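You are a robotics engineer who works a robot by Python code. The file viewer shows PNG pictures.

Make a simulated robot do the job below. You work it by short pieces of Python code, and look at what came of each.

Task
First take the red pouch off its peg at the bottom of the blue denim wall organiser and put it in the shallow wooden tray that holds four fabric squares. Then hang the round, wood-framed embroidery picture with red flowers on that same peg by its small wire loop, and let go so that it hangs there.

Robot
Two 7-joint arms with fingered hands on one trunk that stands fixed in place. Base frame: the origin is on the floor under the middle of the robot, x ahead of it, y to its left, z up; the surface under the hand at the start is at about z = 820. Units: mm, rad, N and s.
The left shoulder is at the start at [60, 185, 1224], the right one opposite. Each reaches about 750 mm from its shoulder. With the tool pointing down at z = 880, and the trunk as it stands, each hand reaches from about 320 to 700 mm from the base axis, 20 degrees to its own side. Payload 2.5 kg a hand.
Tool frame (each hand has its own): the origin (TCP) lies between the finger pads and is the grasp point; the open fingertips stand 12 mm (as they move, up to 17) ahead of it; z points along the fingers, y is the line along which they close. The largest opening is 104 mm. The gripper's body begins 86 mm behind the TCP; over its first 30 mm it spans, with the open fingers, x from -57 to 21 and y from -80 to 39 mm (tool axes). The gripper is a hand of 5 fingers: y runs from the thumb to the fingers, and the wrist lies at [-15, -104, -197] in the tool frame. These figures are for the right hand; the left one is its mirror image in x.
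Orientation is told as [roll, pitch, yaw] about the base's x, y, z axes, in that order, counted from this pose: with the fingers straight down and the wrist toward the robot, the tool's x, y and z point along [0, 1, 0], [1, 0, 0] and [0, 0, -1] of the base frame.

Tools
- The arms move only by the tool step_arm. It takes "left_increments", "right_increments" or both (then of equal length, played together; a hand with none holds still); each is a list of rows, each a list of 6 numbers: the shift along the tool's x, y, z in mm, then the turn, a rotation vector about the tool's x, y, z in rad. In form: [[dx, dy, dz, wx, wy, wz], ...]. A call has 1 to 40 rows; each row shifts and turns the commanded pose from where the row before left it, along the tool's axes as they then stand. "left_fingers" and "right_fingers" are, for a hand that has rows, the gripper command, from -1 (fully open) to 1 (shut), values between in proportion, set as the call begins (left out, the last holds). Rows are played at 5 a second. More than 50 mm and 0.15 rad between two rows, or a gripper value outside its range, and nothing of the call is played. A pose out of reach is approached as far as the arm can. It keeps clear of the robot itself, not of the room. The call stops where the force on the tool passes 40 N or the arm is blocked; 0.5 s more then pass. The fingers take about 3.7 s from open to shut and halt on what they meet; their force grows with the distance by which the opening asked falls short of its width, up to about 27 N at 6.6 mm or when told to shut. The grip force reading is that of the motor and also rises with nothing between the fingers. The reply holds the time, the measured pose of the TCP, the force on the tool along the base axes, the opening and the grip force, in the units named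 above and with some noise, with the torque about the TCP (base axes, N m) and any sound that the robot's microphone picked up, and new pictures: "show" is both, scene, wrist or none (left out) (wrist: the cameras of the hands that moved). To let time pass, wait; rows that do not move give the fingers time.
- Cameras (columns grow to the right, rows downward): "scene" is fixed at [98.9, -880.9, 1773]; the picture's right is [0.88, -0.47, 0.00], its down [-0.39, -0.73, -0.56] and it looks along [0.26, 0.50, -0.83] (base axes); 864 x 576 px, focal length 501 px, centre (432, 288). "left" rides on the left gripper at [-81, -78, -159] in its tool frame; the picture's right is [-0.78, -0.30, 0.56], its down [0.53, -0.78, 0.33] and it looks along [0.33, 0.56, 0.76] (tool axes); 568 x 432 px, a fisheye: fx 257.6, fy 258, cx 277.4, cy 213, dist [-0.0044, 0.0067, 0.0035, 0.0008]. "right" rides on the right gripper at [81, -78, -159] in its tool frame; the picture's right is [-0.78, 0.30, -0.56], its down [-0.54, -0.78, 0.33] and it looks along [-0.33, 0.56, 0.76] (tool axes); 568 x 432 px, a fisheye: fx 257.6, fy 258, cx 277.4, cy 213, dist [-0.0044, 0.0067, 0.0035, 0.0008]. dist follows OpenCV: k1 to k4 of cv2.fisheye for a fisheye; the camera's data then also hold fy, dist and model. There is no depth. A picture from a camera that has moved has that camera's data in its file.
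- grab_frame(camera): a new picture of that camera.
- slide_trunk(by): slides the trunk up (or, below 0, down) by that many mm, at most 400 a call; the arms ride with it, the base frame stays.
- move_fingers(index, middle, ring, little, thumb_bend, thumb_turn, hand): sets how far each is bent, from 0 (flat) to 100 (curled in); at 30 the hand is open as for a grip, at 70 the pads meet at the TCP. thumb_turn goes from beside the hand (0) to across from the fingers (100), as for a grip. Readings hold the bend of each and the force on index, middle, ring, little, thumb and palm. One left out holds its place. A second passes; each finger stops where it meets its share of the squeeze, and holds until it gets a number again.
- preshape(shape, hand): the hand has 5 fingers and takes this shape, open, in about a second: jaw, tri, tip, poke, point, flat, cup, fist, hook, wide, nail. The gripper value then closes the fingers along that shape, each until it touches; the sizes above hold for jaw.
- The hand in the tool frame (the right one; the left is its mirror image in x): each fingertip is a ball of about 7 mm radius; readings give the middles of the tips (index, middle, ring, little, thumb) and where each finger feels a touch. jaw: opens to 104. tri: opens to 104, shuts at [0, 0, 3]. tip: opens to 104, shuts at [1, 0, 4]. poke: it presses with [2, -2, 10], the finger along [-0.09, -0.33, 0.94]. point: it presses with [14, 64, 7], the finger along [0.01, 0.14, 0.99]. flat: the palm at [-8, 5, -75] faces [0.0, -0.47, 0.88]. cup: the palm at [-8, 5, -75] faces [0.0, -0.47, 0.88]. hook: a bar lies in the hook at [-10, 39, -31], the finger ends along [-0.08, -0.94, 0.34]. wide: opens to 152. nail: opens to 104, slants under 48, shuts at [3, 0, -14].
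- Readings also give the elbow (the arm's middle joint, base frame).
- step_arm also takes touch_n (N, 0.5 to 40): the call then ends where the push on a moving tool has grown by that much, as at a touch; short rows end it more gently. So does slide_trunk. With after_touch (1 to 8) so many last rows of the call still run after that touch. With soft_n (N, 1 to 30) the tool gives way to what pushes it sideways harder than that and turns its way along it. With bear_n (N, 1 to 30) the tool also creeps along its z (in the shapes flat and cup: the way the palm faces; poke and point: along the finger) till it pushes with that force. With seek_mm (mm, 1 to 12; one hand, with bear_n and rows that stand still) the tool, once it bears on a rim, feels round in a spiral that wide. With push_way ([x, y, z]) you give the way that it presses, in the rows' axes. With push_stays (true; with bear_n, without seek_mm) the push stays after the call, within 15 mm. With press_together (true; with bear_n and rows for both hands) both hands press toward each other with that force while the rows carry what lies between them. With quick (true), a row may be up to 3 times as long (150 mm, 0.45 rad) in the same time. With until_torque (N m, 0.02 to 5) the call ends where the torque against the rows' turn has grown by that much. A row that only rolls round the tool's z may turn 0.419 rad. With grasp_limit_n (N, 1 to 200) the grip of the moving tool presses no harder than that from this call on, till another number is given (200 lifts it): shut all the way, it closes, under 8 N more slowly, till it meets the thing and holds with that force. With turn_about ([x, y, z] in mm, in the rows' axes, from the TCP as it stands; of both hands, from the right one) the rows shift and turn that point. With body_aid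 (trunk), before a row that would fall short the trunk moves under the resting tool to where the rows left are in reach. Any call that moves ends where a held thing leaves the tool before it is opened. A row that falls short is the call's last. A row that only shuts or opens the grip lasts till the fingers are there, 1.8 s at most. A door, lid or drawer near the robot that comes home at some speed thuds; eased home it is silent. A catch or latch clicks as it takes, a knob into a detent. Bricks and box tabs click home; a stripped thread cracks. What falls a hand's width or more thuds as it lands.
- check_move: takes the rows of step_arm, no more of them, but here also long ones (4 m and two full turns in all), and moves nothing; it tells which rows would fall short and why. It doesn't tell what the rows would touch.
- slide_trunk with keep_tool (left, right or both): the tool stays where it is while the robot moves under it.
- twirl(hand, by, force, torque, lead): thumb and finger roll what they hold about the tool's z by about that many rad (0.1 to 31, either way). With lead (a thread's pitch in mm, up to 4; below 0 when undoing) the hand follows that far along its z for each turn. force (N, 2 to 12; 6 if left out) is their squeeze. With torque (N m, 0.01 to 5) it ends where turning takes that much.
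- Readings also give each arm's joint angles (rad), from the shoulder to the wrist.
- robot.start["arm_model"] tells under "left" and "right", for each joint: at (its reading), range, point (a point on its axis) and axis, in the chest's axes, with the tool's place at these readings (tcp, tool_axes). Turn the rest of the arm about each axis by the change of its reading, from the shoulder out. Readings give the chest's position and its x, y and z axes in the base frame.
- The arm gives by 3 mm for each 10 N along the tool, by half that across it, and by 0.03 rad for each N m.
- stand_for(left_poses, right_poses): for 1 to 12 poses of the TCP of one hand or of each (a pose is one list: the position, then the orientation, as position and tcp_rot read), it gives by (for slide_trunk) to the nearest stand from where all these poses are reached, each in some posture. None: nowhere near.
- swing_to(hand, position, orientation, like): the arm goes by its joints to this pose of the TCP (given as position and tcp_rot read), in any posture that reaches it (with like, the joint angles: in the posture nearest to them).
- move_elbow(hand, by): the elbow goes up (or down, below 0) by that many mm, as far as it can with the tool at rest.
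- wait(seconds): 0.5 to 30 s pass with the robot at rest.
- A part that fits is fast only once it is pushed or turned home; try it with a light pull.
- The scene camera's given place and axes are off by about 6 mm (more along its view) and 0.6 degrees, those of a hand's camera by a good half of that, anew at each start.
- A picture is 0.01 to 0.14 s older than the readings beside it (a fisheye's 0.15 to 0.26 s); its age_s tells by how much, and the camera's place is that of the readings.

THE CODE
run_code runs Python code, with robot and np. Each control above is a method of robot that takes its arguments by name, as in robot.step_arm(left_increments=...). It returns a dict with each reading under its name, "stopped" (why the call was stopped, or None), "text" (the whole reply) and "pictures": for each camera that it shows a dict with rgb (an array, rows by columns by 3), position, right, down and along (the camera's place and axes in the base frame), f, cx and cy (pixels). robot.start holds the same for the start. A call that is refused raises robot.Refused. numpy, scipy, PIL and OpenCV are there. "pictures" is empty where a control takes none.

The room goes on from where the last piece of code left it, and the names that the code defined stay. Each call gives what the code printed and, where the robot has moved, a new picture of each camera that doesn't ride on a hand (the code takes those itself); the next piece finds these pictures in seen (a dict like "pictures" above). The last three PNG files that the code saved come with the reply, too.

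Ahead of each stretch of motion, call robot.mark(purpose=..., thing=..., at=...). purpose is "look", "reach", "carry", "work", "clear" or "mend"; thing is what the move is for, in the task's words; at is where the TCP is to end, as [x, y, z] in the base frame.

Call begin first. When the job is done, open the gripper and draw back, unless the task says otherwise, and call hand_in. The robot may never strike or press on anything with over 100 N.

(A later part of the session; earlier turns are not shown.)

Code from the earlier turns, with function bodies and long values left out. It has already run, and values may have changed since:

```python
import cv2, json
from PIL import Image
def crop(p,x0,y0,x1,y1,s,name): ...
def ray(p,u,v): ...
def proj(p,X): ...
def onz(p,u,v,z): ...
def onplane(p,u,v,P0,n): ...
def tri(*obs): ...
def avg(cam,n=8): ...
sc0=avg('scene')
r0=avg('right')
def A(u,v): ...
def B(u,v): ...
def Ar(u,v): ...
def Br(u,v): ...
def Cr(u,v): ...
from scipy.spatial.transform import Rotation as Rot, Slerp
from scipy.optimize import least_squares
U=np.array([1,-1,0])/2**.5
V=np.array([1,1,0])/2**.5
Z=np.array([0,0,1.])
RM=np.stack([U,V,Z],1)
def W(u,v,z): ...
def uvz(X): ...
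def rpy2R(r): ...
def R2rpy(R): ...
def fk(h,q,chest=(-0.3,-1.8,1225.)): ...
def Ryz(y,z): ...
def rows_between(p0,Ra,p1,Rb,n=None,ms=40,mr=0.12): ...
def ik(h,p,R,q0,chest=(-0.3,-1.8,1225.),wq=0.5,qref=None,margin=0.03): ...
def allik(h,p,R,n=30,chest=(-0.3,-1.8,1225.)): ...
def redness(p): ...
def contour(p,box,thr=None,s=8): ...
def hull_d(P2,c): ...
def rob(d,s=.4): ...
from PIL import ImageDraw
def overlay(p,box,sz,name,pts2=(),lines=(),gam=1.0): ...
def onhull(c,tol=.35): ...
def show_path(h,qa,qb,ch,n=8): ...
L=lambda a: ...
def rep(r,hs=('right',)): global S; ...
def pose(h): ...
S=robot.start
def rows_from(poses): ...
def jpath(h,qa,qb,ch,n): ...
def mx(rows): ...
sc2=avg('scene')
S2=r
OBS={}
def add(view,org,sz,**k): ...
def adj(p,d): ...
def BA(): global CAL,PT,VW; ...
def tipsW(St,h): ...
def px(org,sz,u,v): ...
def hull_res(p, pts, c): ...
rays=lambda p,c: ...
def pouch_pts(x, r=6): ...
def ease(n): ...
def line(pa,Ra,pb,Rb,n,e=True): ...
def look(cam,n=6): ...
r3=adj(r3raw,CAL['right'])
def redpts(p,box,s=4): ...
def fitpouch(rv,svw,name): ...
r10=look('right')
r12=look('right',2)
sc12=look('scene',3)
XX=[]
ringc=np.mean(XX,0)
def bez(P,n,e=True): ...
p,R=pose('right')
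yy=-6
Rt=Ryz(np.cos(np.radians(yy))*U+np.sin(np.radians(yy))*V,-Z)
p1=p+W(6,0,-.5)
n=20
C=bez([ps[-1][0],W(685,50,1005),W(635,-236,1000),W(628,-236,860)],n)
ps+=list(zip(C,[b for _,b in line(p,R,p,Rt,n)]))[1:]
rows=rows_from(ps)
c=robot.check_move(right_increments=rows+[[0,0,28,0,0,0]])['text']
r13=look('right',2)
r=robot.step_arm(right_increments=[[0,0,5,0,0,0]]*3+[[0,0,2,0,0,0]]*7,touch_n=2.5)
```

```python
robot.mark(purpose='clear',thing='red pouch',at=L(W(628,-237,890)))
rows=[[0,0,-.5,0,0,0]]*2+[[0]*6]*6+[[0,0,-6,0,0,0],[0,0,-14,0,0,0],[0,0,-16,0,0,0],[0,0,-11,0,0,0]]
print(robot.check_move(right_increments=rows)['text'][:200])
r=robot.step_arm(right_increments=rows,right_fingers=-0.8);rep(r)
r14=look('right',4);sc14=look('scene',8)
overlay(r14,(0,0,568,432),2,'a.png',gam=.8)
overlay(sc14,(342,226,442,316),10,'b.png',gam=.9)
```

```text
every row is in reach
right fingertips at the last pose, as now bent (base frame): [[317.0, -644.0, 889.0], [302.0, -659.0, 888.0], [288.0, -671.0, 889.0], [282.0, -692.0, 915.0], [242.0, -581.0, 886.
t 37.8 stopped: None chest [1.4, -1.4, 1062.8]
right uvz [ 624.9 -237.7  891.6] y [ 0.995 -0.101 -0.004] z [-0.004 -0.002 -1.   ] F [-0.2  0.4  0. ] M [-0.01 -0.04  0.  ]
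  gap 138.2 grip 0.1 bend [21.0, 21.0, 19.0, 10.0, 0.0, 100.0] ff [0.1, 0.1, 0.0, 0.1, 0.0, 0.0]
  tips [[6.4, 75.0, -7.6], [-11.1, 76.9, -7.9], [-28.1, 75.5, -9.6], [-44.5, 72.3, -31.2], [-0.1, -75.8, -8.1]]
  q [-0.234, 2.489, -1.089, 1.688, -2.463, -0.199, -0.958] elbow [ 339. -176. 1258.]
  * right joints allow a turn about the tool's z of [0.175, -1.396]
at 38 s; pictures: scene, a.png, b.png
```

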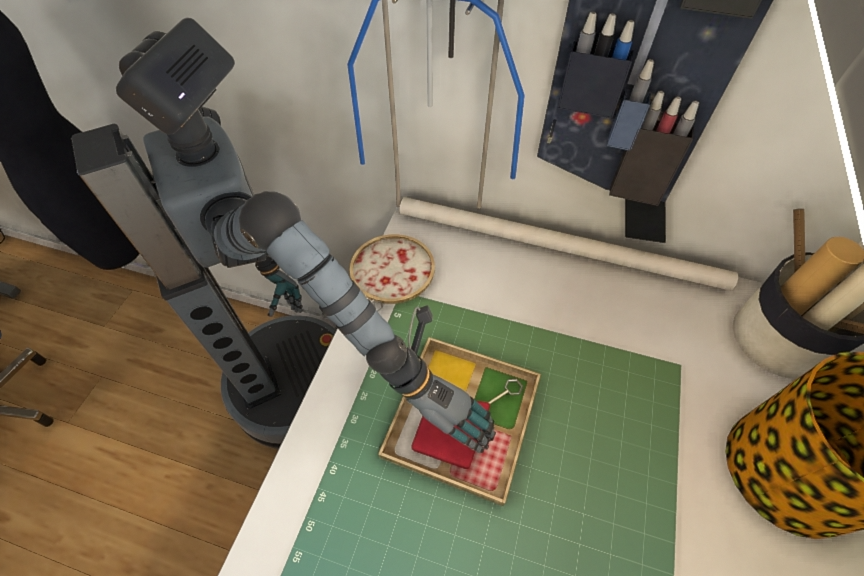

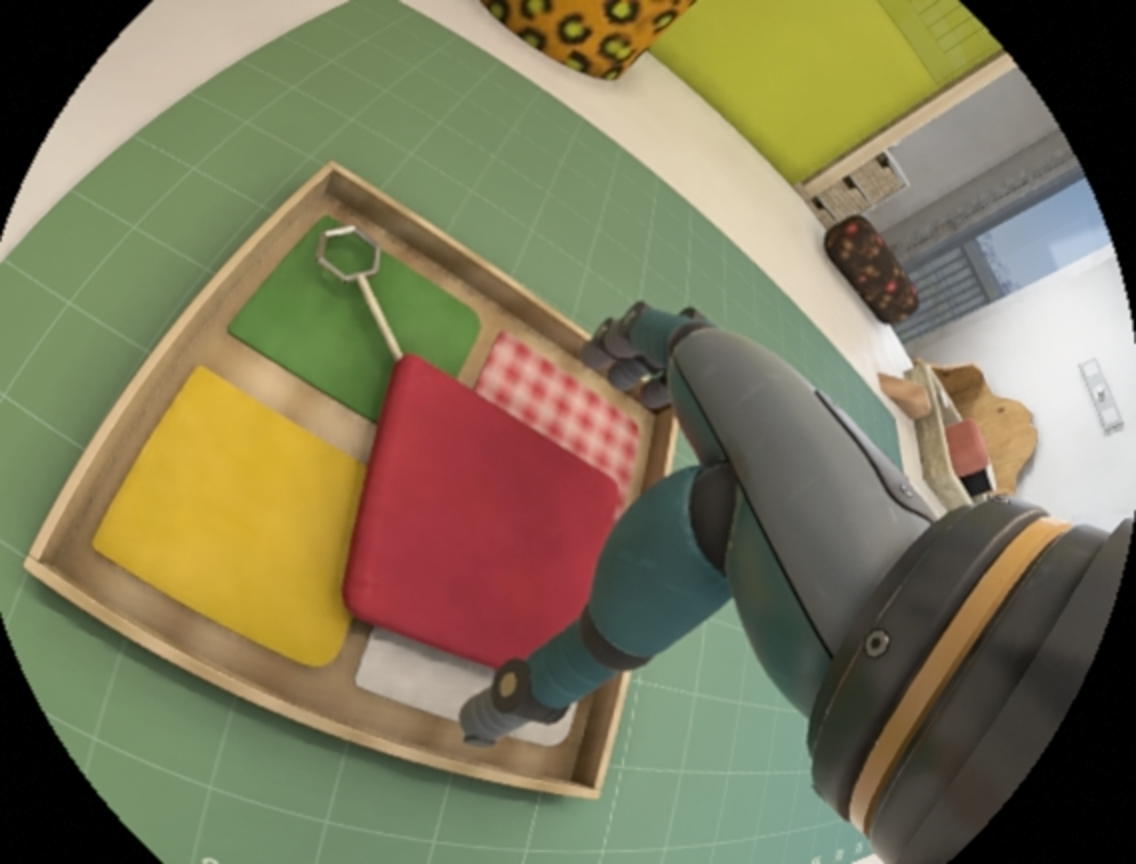

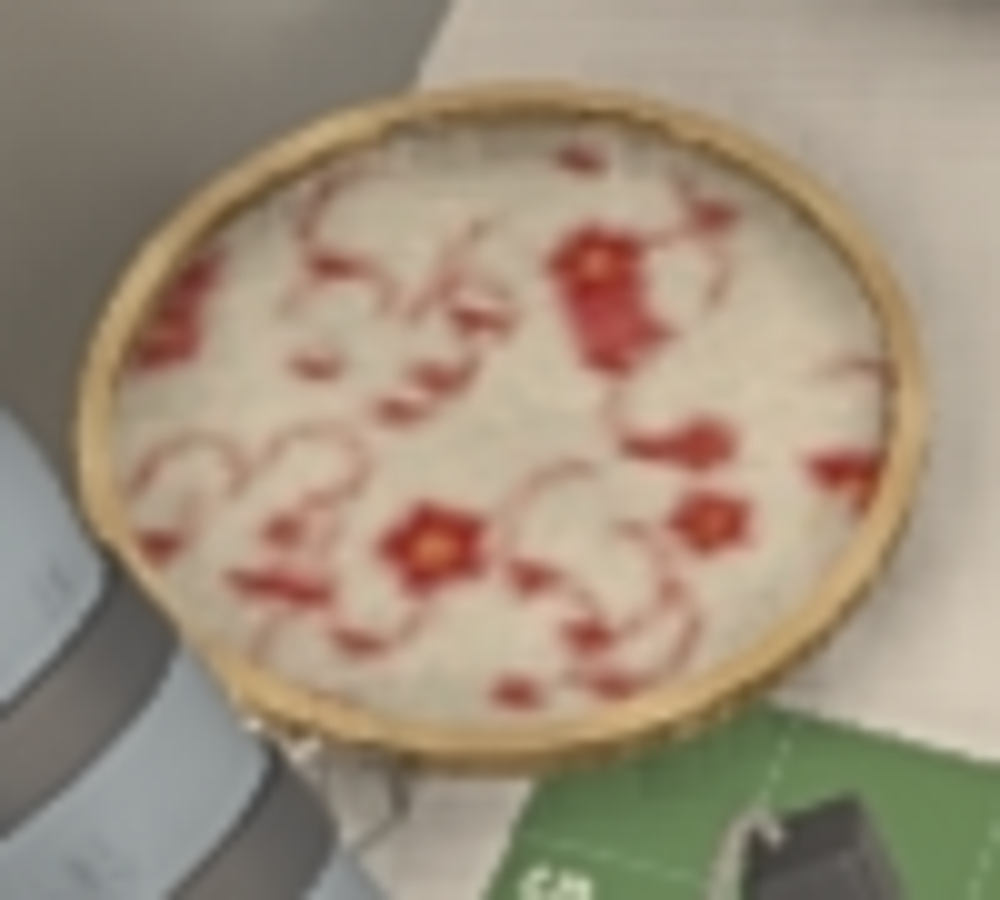

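```python
def rectify(p,z,u0,u1,v0,v1,s=4):
    uu,vv=np.meshgrid(np.arange(u0,u1,1/s),np.arange(v1,v0,-1/s))
    X=np.stack([uu,vv,np.full_like(uu,z)],-1)@RM.T
    q=proj(p,X).astype(np.float32)
    return cv2.remap(p['rgb'],q[...,0],q[...,1],cv2.INTER_CUBIC)
def grid(im,u0,u1,v0,v1,s,name,step=20):
    im=Image.fromarray(im);d=ImageDraw.Draw(im)
    for u in range(u0,u1,step):
        d.text(((u-u0)*s+2,2),str(u),fill=(0,0,255))
        for v in range(v1,v0,-step):
            d.ellipse([(u-u0)*s-1,(v1-v)*s-1,(u-u0)*s+1,(v1-v)*s+1],fill=(0,0,255))
    for v in range(v1,v0,-step): d.text((2,(v1-v)*s+2),str(v),fill=(0,0,255))
    im.save(name)
grid(rectify(VW['s0'],831,280,520,-60,200),280,520,-60,200,4,'a.png')
grid(rectify(VW['r0'],831,280,520,-60,200),280,520,-60,200,4,'b.png')
# tan rod as a 3D line
pts={'s0':(VW['s0'],[px((330,0),3,448,618),px((330,0),3,478,320),px((330,0),3,500,125)]),
 'r1':(VW['r1'],[px((0,0),2,163,300),px((0,0),2,205,570),px((0,0),2,325,855)]),
 'r2':(VW['r2'],[px((0,0),2,165,250),px((0,0),2,265,732)]),
 'r3':(r3,[px((0,0),2,92,200),px((0,0),2,160,555),px((0,0),2,340,855)]),
 'r10':(r10,[px((0,0),2,69,200),px((0,0),2,150,570),px((0,0),2,372,855)])}
def f(x):
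    A_=W(x[0],x[1],900);B_=W(x[2],x[3],1200);e=(B_-A_)/np.linalg.norm(B_-A_);out=[]
    for k,(p_,qs) in pts.items():
        for q in qs:
            o,d=ray(p_,*q);n=np.cross(d,e);out.append((A_-o)@n/np.linalg.norm(n))
    return out
s=least_squares(f,[549,267,555,267]);print(s.x,s.fun)
lf=look('left',2);overlay(lf,(0,0,568,432),2,'c.png',gam=.7)
```

```text
[554.786 239.427 550.143 264.959] [-0.416  0.327 -0.656 -0.735  1.439  3.421 -0.494  3.992 -0.594  0.677
 -1.588  0.737  1.04  -7.154]
at 38 s; pictures: a.png, b.png, c.png
```

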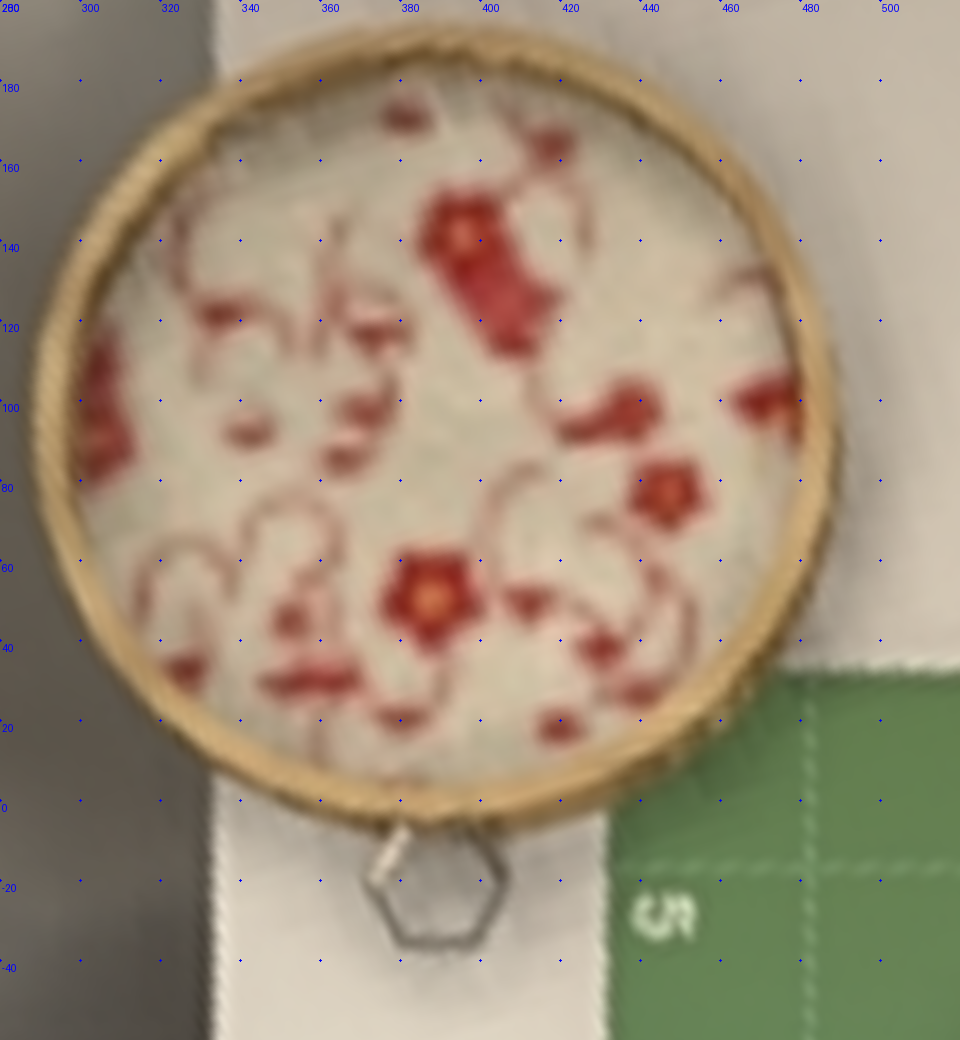

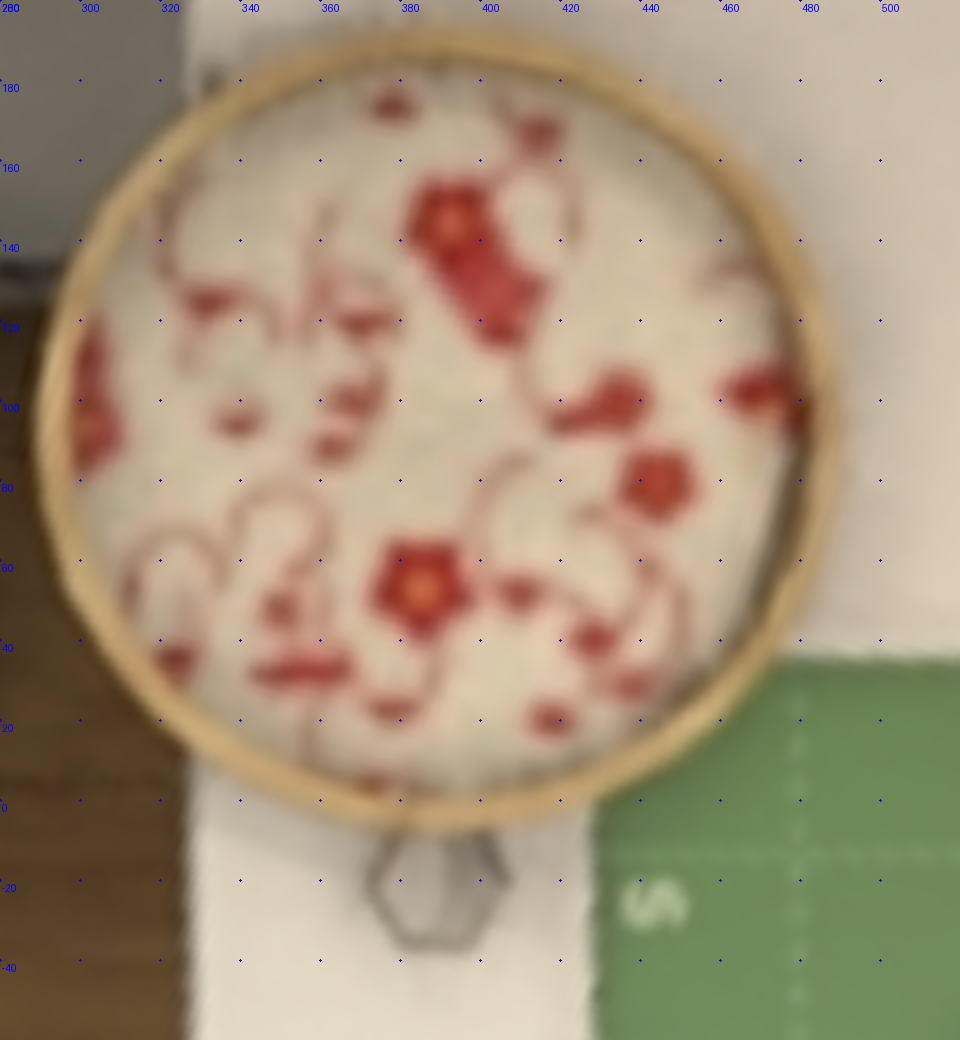

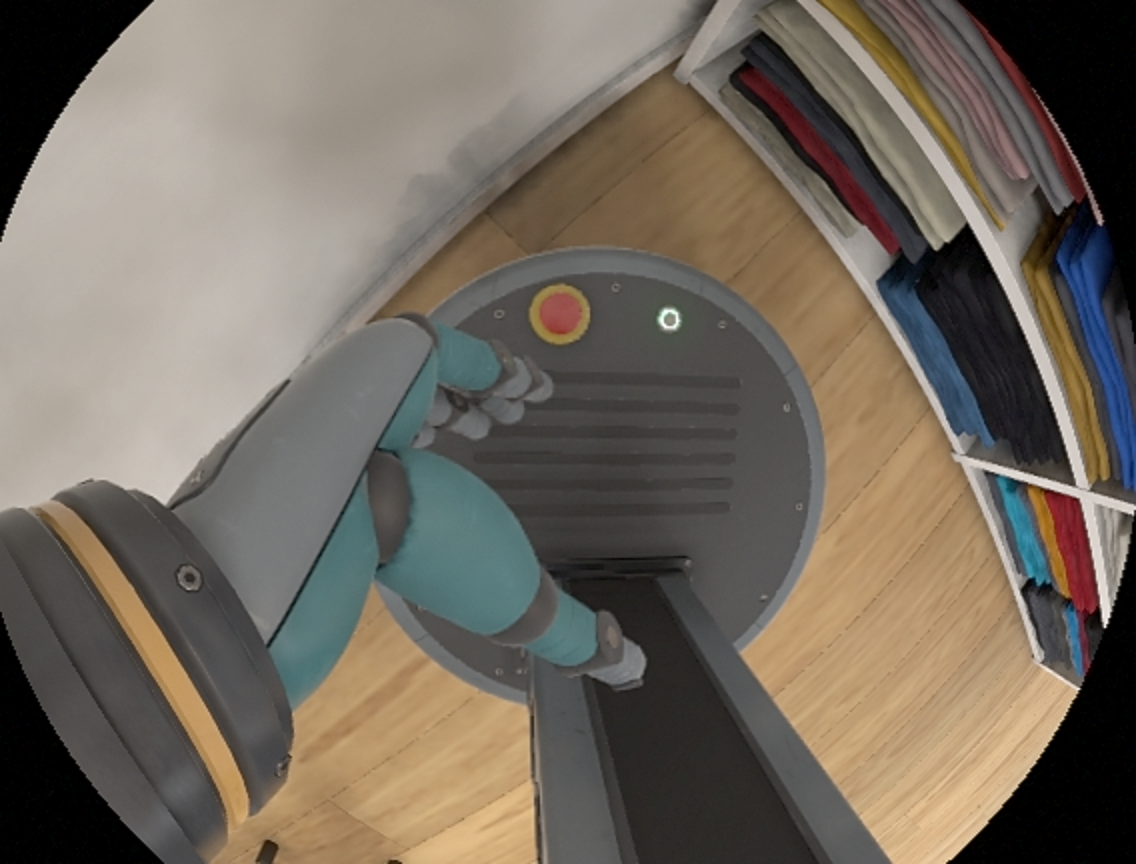

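```python
overlay(r0,(180,0,380,190),5,'a.png',proj(VW['r0'],[PT['tan'],PT['btip'],PT['knee'],PT['rod']]),gam=.8)
pts['r0']=(VW['r0'],[px((220,70),8,445,0),px((220,70),8,95,430),px((220,70),8,0,565),px((0,0),2,412,322)])
s=least_squares(f,[549,267,555,267],loss='soft_l1');print(s.x,s.fun)
print(uvz(tri((VW['r0'],*px((0,0),2,410,325)),(VW['s0'],*OBS['tan']['s0']),(VW['r2'],*OBS['tan']['r2']))[0]))
overlay(VW['r1'],(0,0,568,432),2,'b.png',lines=[proj(VW['r1'],[W(s.x[0],s.x[1],900)*(1-t)+t*W(s.x[2],s.x[3],1200) for t in np.linspace(0,1.6,30)])])
overlay(VW['s0'],(330,0,600,240),4,'c.png',lines=[proj(VW['s0'],[W(s.x[0],s.x[1],900)*(1-t)+t*W(s.x[2],s.x[3],1200) for t in np.linspace(0,1.6,30)])])
```

```text
[550.607 267.237 549.793 268.494] [ 0.273  0.625 -0.547  0.195  0.836  1.424 -0.89   1.    -0.973 -0.449
 -3.767  0.585  0.581 -9.745 -0.444  1.     0.188 -0.441]
[551.754 269.201 908.309]
at 38 s; pictures: a.png, b.png, c.png
```

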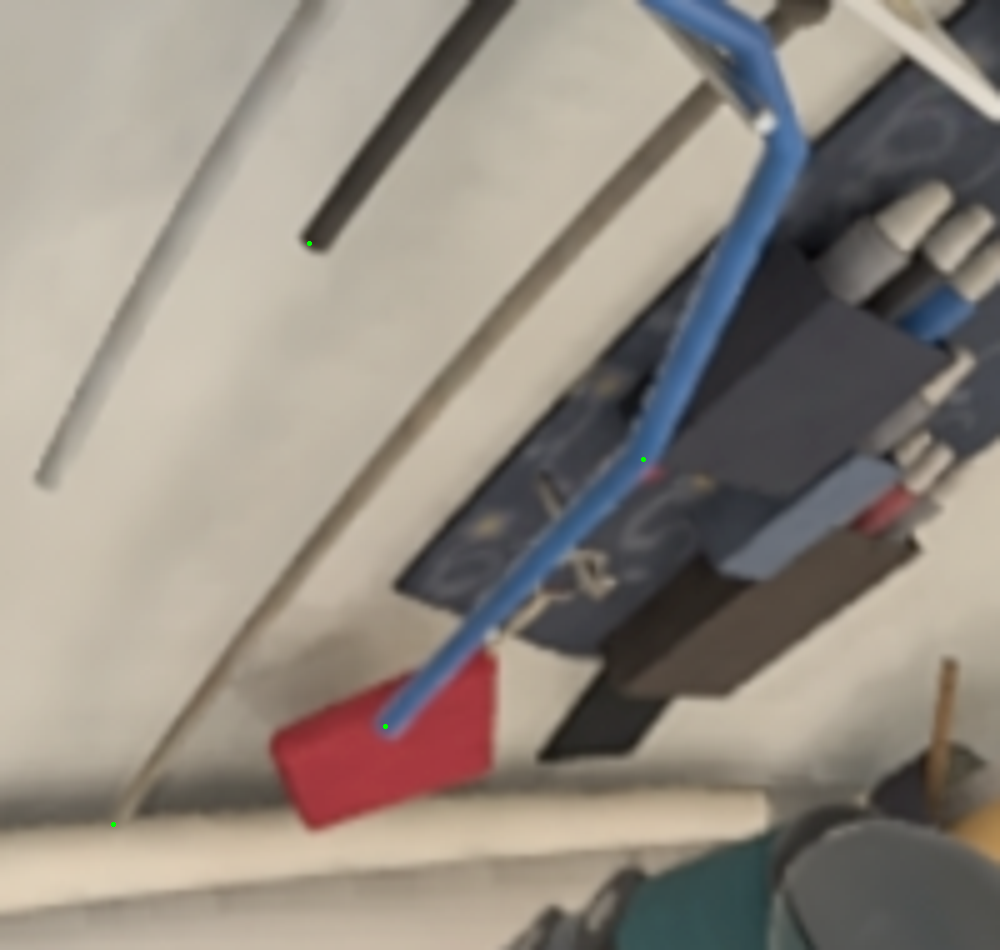

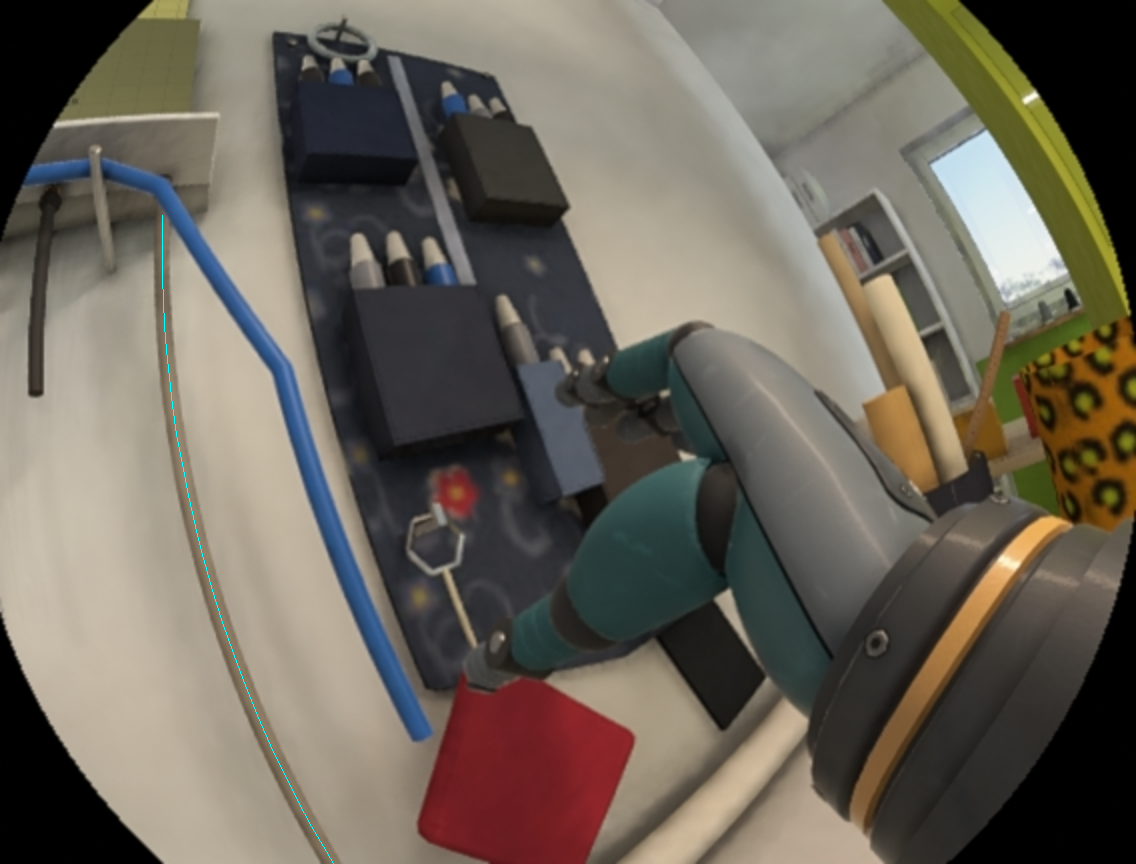

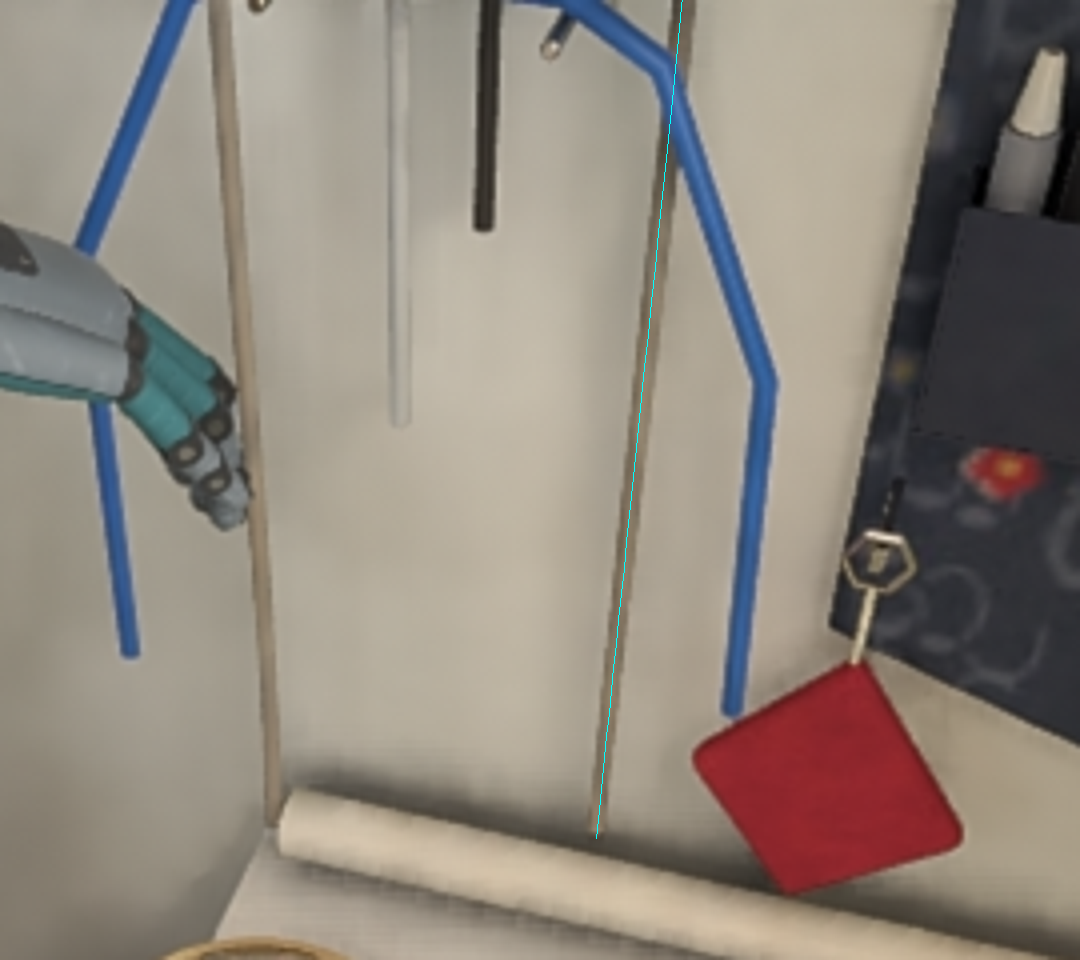

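```python
def totool(St,h,X): return (np.array(X)-St[h+'_position'])@rpy2R(St[h+'_tcp_rot'])
def fromtool(St,h,X): return np.array(X)@rpy2R(St[h+'_tcp_rot']).T+St[h+'_position']
Rs=rpy2R(robot.start['right_tcp_rot'])
for n,q,x in [('lMCP',(580,180),-48),('lPIP',(677,302),-52),('lDIP',(728,355),-51),('rMCP',(587,115),-30),('rPIP',(730,258),-36),('tIP',(197,428),-8),('tMCP',(195,262),0)]:
    X=onplane(VW['s0'],*px((280,70),7,*q),fromtool(robot.start,'right',[x,0,0]),Rs[:,0]);print(n,totool(robot.start,'right',X))
def finger(x0,mcp,tip,l1,l2):
    # two-link stand-in in the y-z plane, bulging to +y
    mcp=np.array(mcp,float);t=np.array(tip[1:],float);d=t-mcp;D=np.linalg.norm(d);d/=D
    a=(l1*l1-l2*l2+D*D)/(2*D);h=np.sqrt(max(l1*l1-a*a,0));n=np.array([d[1],-d[0]])
    pip=mcp+a*d+h*n;e=(t-pip);dip=pip+.6*e+.07*np.array([e[1],-e[0]])
    return [np.r_[x0,mcp],np.r_[(x0+tip[0])/2,pip],np.r_[tip[0],dip],np.array(tip,float)]
def seg(a,b,ra,rb,n): return [np.r_[np.array(a)*(1-t)+np.array(b)*t,ra*(1-t)+rb*t] for t in np.linspace(0,1,n)]
def hand(tips):
    out=[]
    for x0,m,t,l1,l2 in zip([11,-10,-29,-47],[(31,-70),(35,-69),(31,-70),(24,-74)],tips[:4],[42,44,42,34],[42,41,40,35]):
        J=finger(x0,m,t,l1,l2);out+=seg(J[0],J[1],10.5,9,5)+seg(J[1],J[2],9,8,3)[1:]+seg(J[2],J[3],8,7,3)[1:]
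        out+=seg(J[0],[-15+(x0+18)*.6,-45,-116],11,19,8)[1:]
    t=np.array(tips[4],float);b=np.array([3,-38,-100.]);m=b+(t-b)*.42+[0,-6,0];ip=b+(t-b)*.78+[0,-6,0]
    out+=seg(b,m,15,13,4)+seg(m,ip,11,9,4)+seg(ip,t,9,7.5,3)
    out+=seg([-15,-62,-141],[-15,-104,-197],31,38,4)+seg([10,-75,-158],[81,-78,-159],8,8,4)+[[86,-86,-170,24]]
    return np.array(out)
def drawhand(p,St,h,box,sz,name):
    H=hand(np.array(St[h+'_fingertips']));Xw=fromtool(St,h,H[:,:3]);q=proj(p,Xw);rr=H[:,3]*p['f']/((Xw-p['position'])@p['along'])
    th=np.linspace(0,2*np.pi,20)
    overlay(p,box,sz,name,lines=[c+r_*np.c_[np.cos(th),np.sin(th)] for c,r_ in zip(q,rr)],gam=.7)
drawhand(VW['s0'],robot.start,'right',(190,0,410,170),5,'a.png')
drawhand(adj(sc2,CAL['scene']),S2,'right',(420,210,580,360),6,'b.png')
drawhand(sc14,S,'right',(350,295,510,465),6,'c.png')
```

```text
lMCP [-48.     21.258 -78.698]
lPIP [-52.     36.487 -49.087]
lDIP [-51.     46.467 -32.536]
rMCP [-30.     30.466 -78.964]
rPIP [-36.     54.693 -42.873]
tIP [ -8.    -53.071 -21.349]
tMCP [  0.    -43.928 -52.159]
at 38 s; pictures: a.png, b.png, c.png
```

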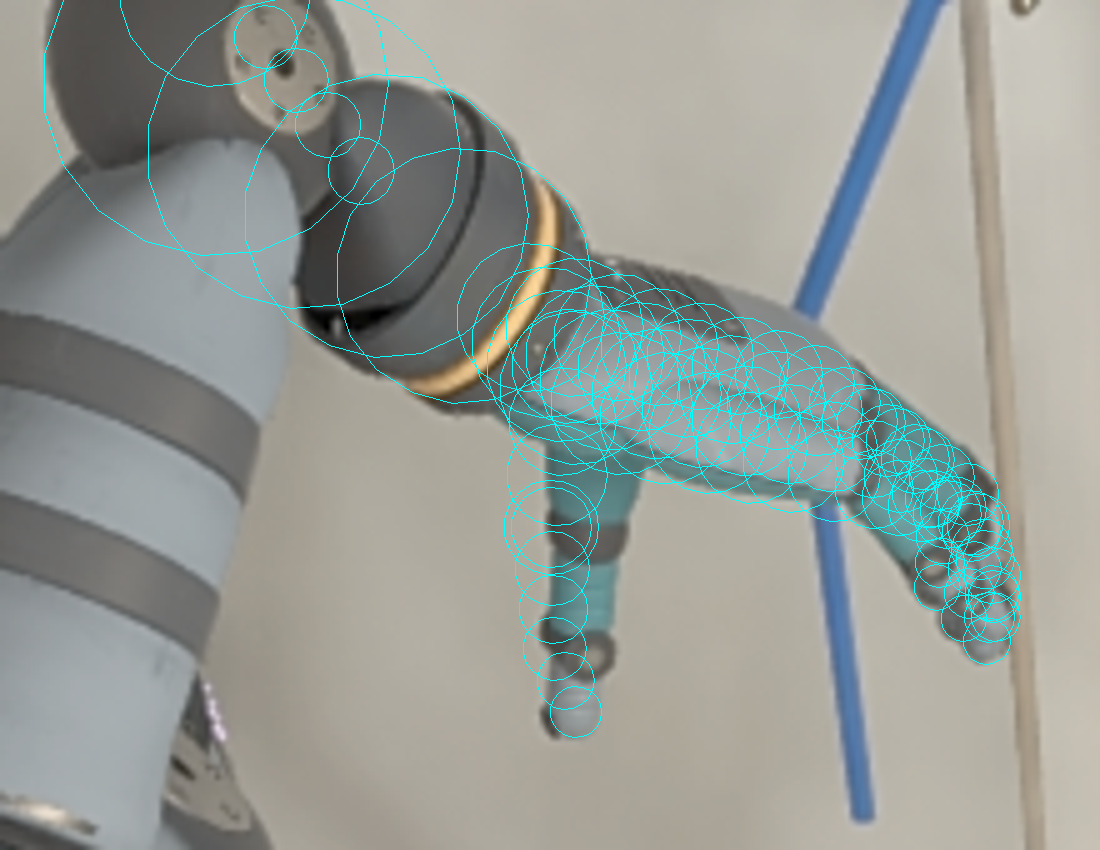

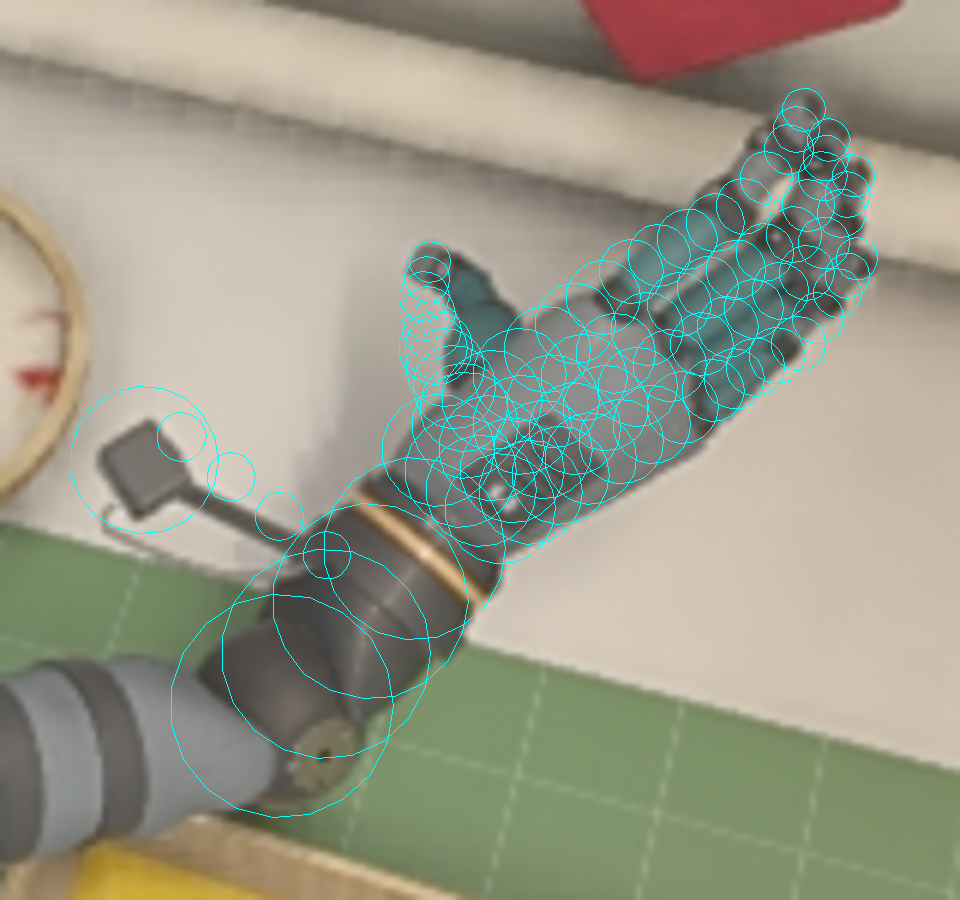

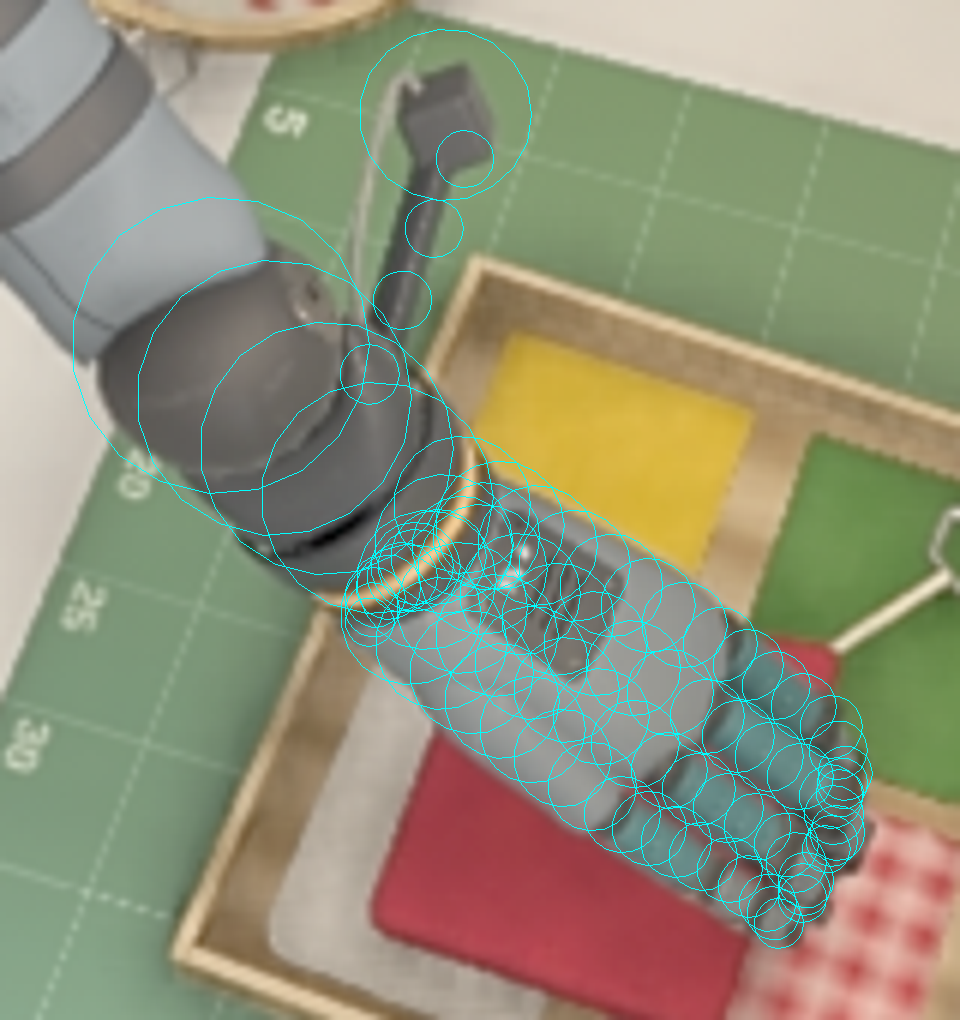

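```python
from scipy.optimize import minimize
def hand(tips):
    out=[]
    for x0,m,t,l1,l2 in zip([11,-10,-29,-47],[(29,-76),(33,-76),(30,-78),(22,-79)],tips[:4],[44,45,44,35],[44,43,43,37]):
        J=finger(x0,m,t,l1,l2);out+=seg(J[0],J[1],10.5,9,5)+seg(J[1],J[2],9,8,3)[1:]+seg(J[2],J[3],8,7,3)[1:]
        out+=seg(J[0],[-15+(x0+18)*.6,-45,-116],11,19,8)[1:]
    t=np.array(tips[4],float);b=np.array([3,-32,-98.]);m=b+(t-b)*.45;ip=b+(t-b)*.78
    out+=seg(b,m,15,13,4)+seg(m,ip,11,9,4)+seg(ip,t,9,7.5,3)
    out+=seg([-15,-62,-141],[-15,-104,-197],32,34,4)+seg([10,-85,-170],[81,-86,-168],7,7,4)+[[86,-86,-170,19]]
    return np.array(out)
SHUT=np.array([[6,10,4],[-11,10,4],[-27,10,0],[-42,12,-12],[0,-10,3.]])
HS=hand(SHUT)
def dseg(X,a,b):
    a=np.array(a,float);e=np.array(b,float)-a;t=np.clip((X-a)@e/(e@e),0,1);return np.linalg.norm(X-a-t[:,None]*e,axis=1)
def dbox(X,lo,hi):
    d=np.maximum(np.array(lo)-X,X-np.array(hi));return np.linalg.norm(np.maximum(d,0),axis=1)+np.minimum(d.max(1),0)
def env(X,r):  # X in uvz
    return dict(tan=dseg(X,(550.5,268,912),(549,268,1400))-5.5-r,blue=dseg(X,(620.3,234,1056),(609.6,231,1243))-7.5-r,
      wall=316-X[:,1]-r,org=dbox(X,(656,309,1020),(950,330,1600))-r,roll=dseg(X,(370,281,840),(1150,275,840))-21-r,
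      table=dbox(X,(331,-1000,780),(1500,320,822))-r,pk=np.minimum(dbox(X,(784,273,1139),(826,320,1245)),dbox(X,(818,272,1005),(935,320,1200)))-r,
      tray=dbox(X,(520,-345,800),(775,-70,848))-r,blueL=dseg(X,(279,230,1005),(290,230,1243))-7.5-r,tanL=dseg(X,(358,268,860),(358,268,1400))-5.5-r)
def Rpic(th,ta,ps):  # in-plane (bottom to the right), tilt (bottom to the room), yaw (left edge to the room); degrees
    return Rot.from_euler('yxz',[-th,-ta,ps],degrees=True).as_matrix()
CP=np.array([0,0,-115.5])
def ddisc(X,r):  # X in picture frame
    a=np.hypot(X[:,0],X[:,2]-CP[2])-100;b=np.abs(X[:,1])-5.5
    return np.hypot(np.maximum(a,0),np.maximum(b,0))+np.minimum(np.maximum(a,b),0)-r
aa=np.linspace(0,2*np.pi,60,endpoint=False);RIM=np.c_[95*np.cos(aa),0*aa,95*np.sin(aa)]+CP
BL=np.array(seg((620.4,234,1054),(614,232,1165),7.5,7.5,20));TN=np.array(seg((550.5,268,912),(550,268,1150),5.5,5.5,30))
def grip(ga,ph,be,rho):
    g=np.radians(ga);out=np.array([-np.sin(g),0,-np.cos(g)]);f_=np.radians(ph)
    Rt_=Ryz([0,1,0],[np.cos(f_),0,np.sin(f_)]);tang=np.cross(-out,[0,1,0])
    return CP+rho*out,Rot.from_rotvec(tang*np.radians(be)).as_matrix()@Rt_
def clear(lp,Rq,G,H=HS):
    Hp=H[:,:3]@G[1].T+G[0];o={'h_'+k:v.min() for k,v in env(Hp@Rq.T+lp,H[:,3]).items()}
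    o.update({'p_'+k:v.min() for k,v in env(RIM@Rq.T+lp,6).items()})
    o['p_blue']=ddisc((BL[:,:3]-lp)@Rq,BL[:,3]).min()
    return o
def short(o,n=5): return {k:round(float(v),1) for k,v in sorted(o.items(),key=lambda kv:kv[1])[:n]}
palm=[i for i in range(len(HS)) if HS[i,2]<-68]
for be in (0,15,30,45):
  for ga in (0,20,40):
    best=None
    for ph in (15,25,35,45,55,70):
        G=grip(ga,ph,be,82 if be==0 else 86+be/6)
        if ddisc(HS[palm,:3]@G[1].T+G[0],HS[palm,3]).min()<3: continue
        con=lambda x:np.array(list(clear(np.array([676,x[0],1141]),Rpic(*x[1:]),G).values()))-8
        s=minimize(lambda x:(x[1]**2+x[2]**2+.5*x[3]**2)/100,[280,5,12,8],constraints=dict(type='ineq',fun=con),bounds=[(255,300),(-5,30),(-10,30),(-20,25)],method='SLSQP')
        if con(s.x).min()>-.3 and (best is None or s.fun<best[0]): best=(s.fun,ph,s.x.round(1),short(clear(np.array([676,s.x[0],1141]),Rpic(*s.x[1:]),G)))
    print(be,ga,best)
```

```text
0 0 (np.float64(3.567989290083601), 25, array([287.1,  -5. ,  18.2,  -0. ]), {'h_table': 8.0, 'h_tan': 8.2, 'p_blue': 10.3, 'p_tan': 13.7, 'p_org': 22.1})
0 20 (np.float64(2.3029219611271285), 15, array([286.5,   0.6,  13.6,   9.5]), {'p_blue': 8.0, 'h_table': 8.0, 'h_tan': 8.0, 'p_org': 16.1, 'p_wall': 23.1})
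0 40 (np.float64(3.2891363827962623), 15, array([291. ,   6.4,  14.9,  11.4]), {'p_org': 8.0, 'p_blue': 8.0, 'h_tan': 8.0, 'h_table': 8.0, 'p_wall': 15.0})
15 0 (np.float64(0.18387273579744398), 15, array([261.9,  -1.4,   4. ,   0.8]), {'p_blue': 8.0, 'h_table': 8.0, 'h_tan': 8.0, 'h_wall': 20.1, 'p_tan': 20.5})
15 20 (np.float64(0.9413187568043047), 15, array([270.7,   5. ,   8. ,   3.3]), {'p_blue': 8.0, 'h_table': 8.0, 'h_tan': 8.0, 'h_wall': 31.6, 'p_pk': 31.9})
15 40 (np.float64(1.629753517666789), 25, array([280.2,   4.1,  10.5,   8.5]), {'p_blue': 8.0, 'h_table': 8.0, 'h_tan': 8.0, 'p_org': 20.1, 'p_wall': 27.1})
30 0 (np.float64(0.0013374722234933867), 25, array([257.8,  -0.2,   0.3,  -0. ]), {'h_table': 8.0, 'h_tan': 8.0, 'p_blue': 10.3, 'h_wall': 13.9, 'h_roll': 16.1})
30 20 (np.float64(0.251929411580793), 35, array([264.4,   1.1,   4.6,   2.3]), {'p_blue': 8.0, 'h_table': 8.0, 'h_tan': 8.0, 'p_tan': 25.9, 'h_roll': 31.6})
30 40 (np.float64(0.5864038829456963), 35, array([267.5,   4.6,   5.2,   4.5]), {'p_blue': 8.0, 'h_table': 8.0, 'h_tan': 8.0, 'p_pk': 31.9, 'p_tan': 33.3})
45 0 (np.float64(5.48247300336464e-08), 70, array([267.8,  -0. ,  -0. ,  -0. ]), {'h_roll': 8.3, 'h_table': 18.1, 'p_tan': 19.3, 'p_blue': 20.9, 'h_wall': 25.5})
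45 20 (np.float64(4.3224299494015607e-10), 55, array([270.5,  -0. ,  -0. ,  -0. ]), {'h_tan': 8.2, 'h_table': 16.5, 'h_roll': 17.7, 'p_tan': 19.4, 'p_blue': 23.5})
45 40 (np.float64(0.01108835722882063), 55, array([256.1,   0.9,   0.5,   0.4]), {'p_blue': 8.0, 'h_tan': 8.0, 'h_table': 8.4, 'p_tan': 23.8, 'h_roll': 39.7})
at 38 s; pictures: none, as the robot has not moved
```

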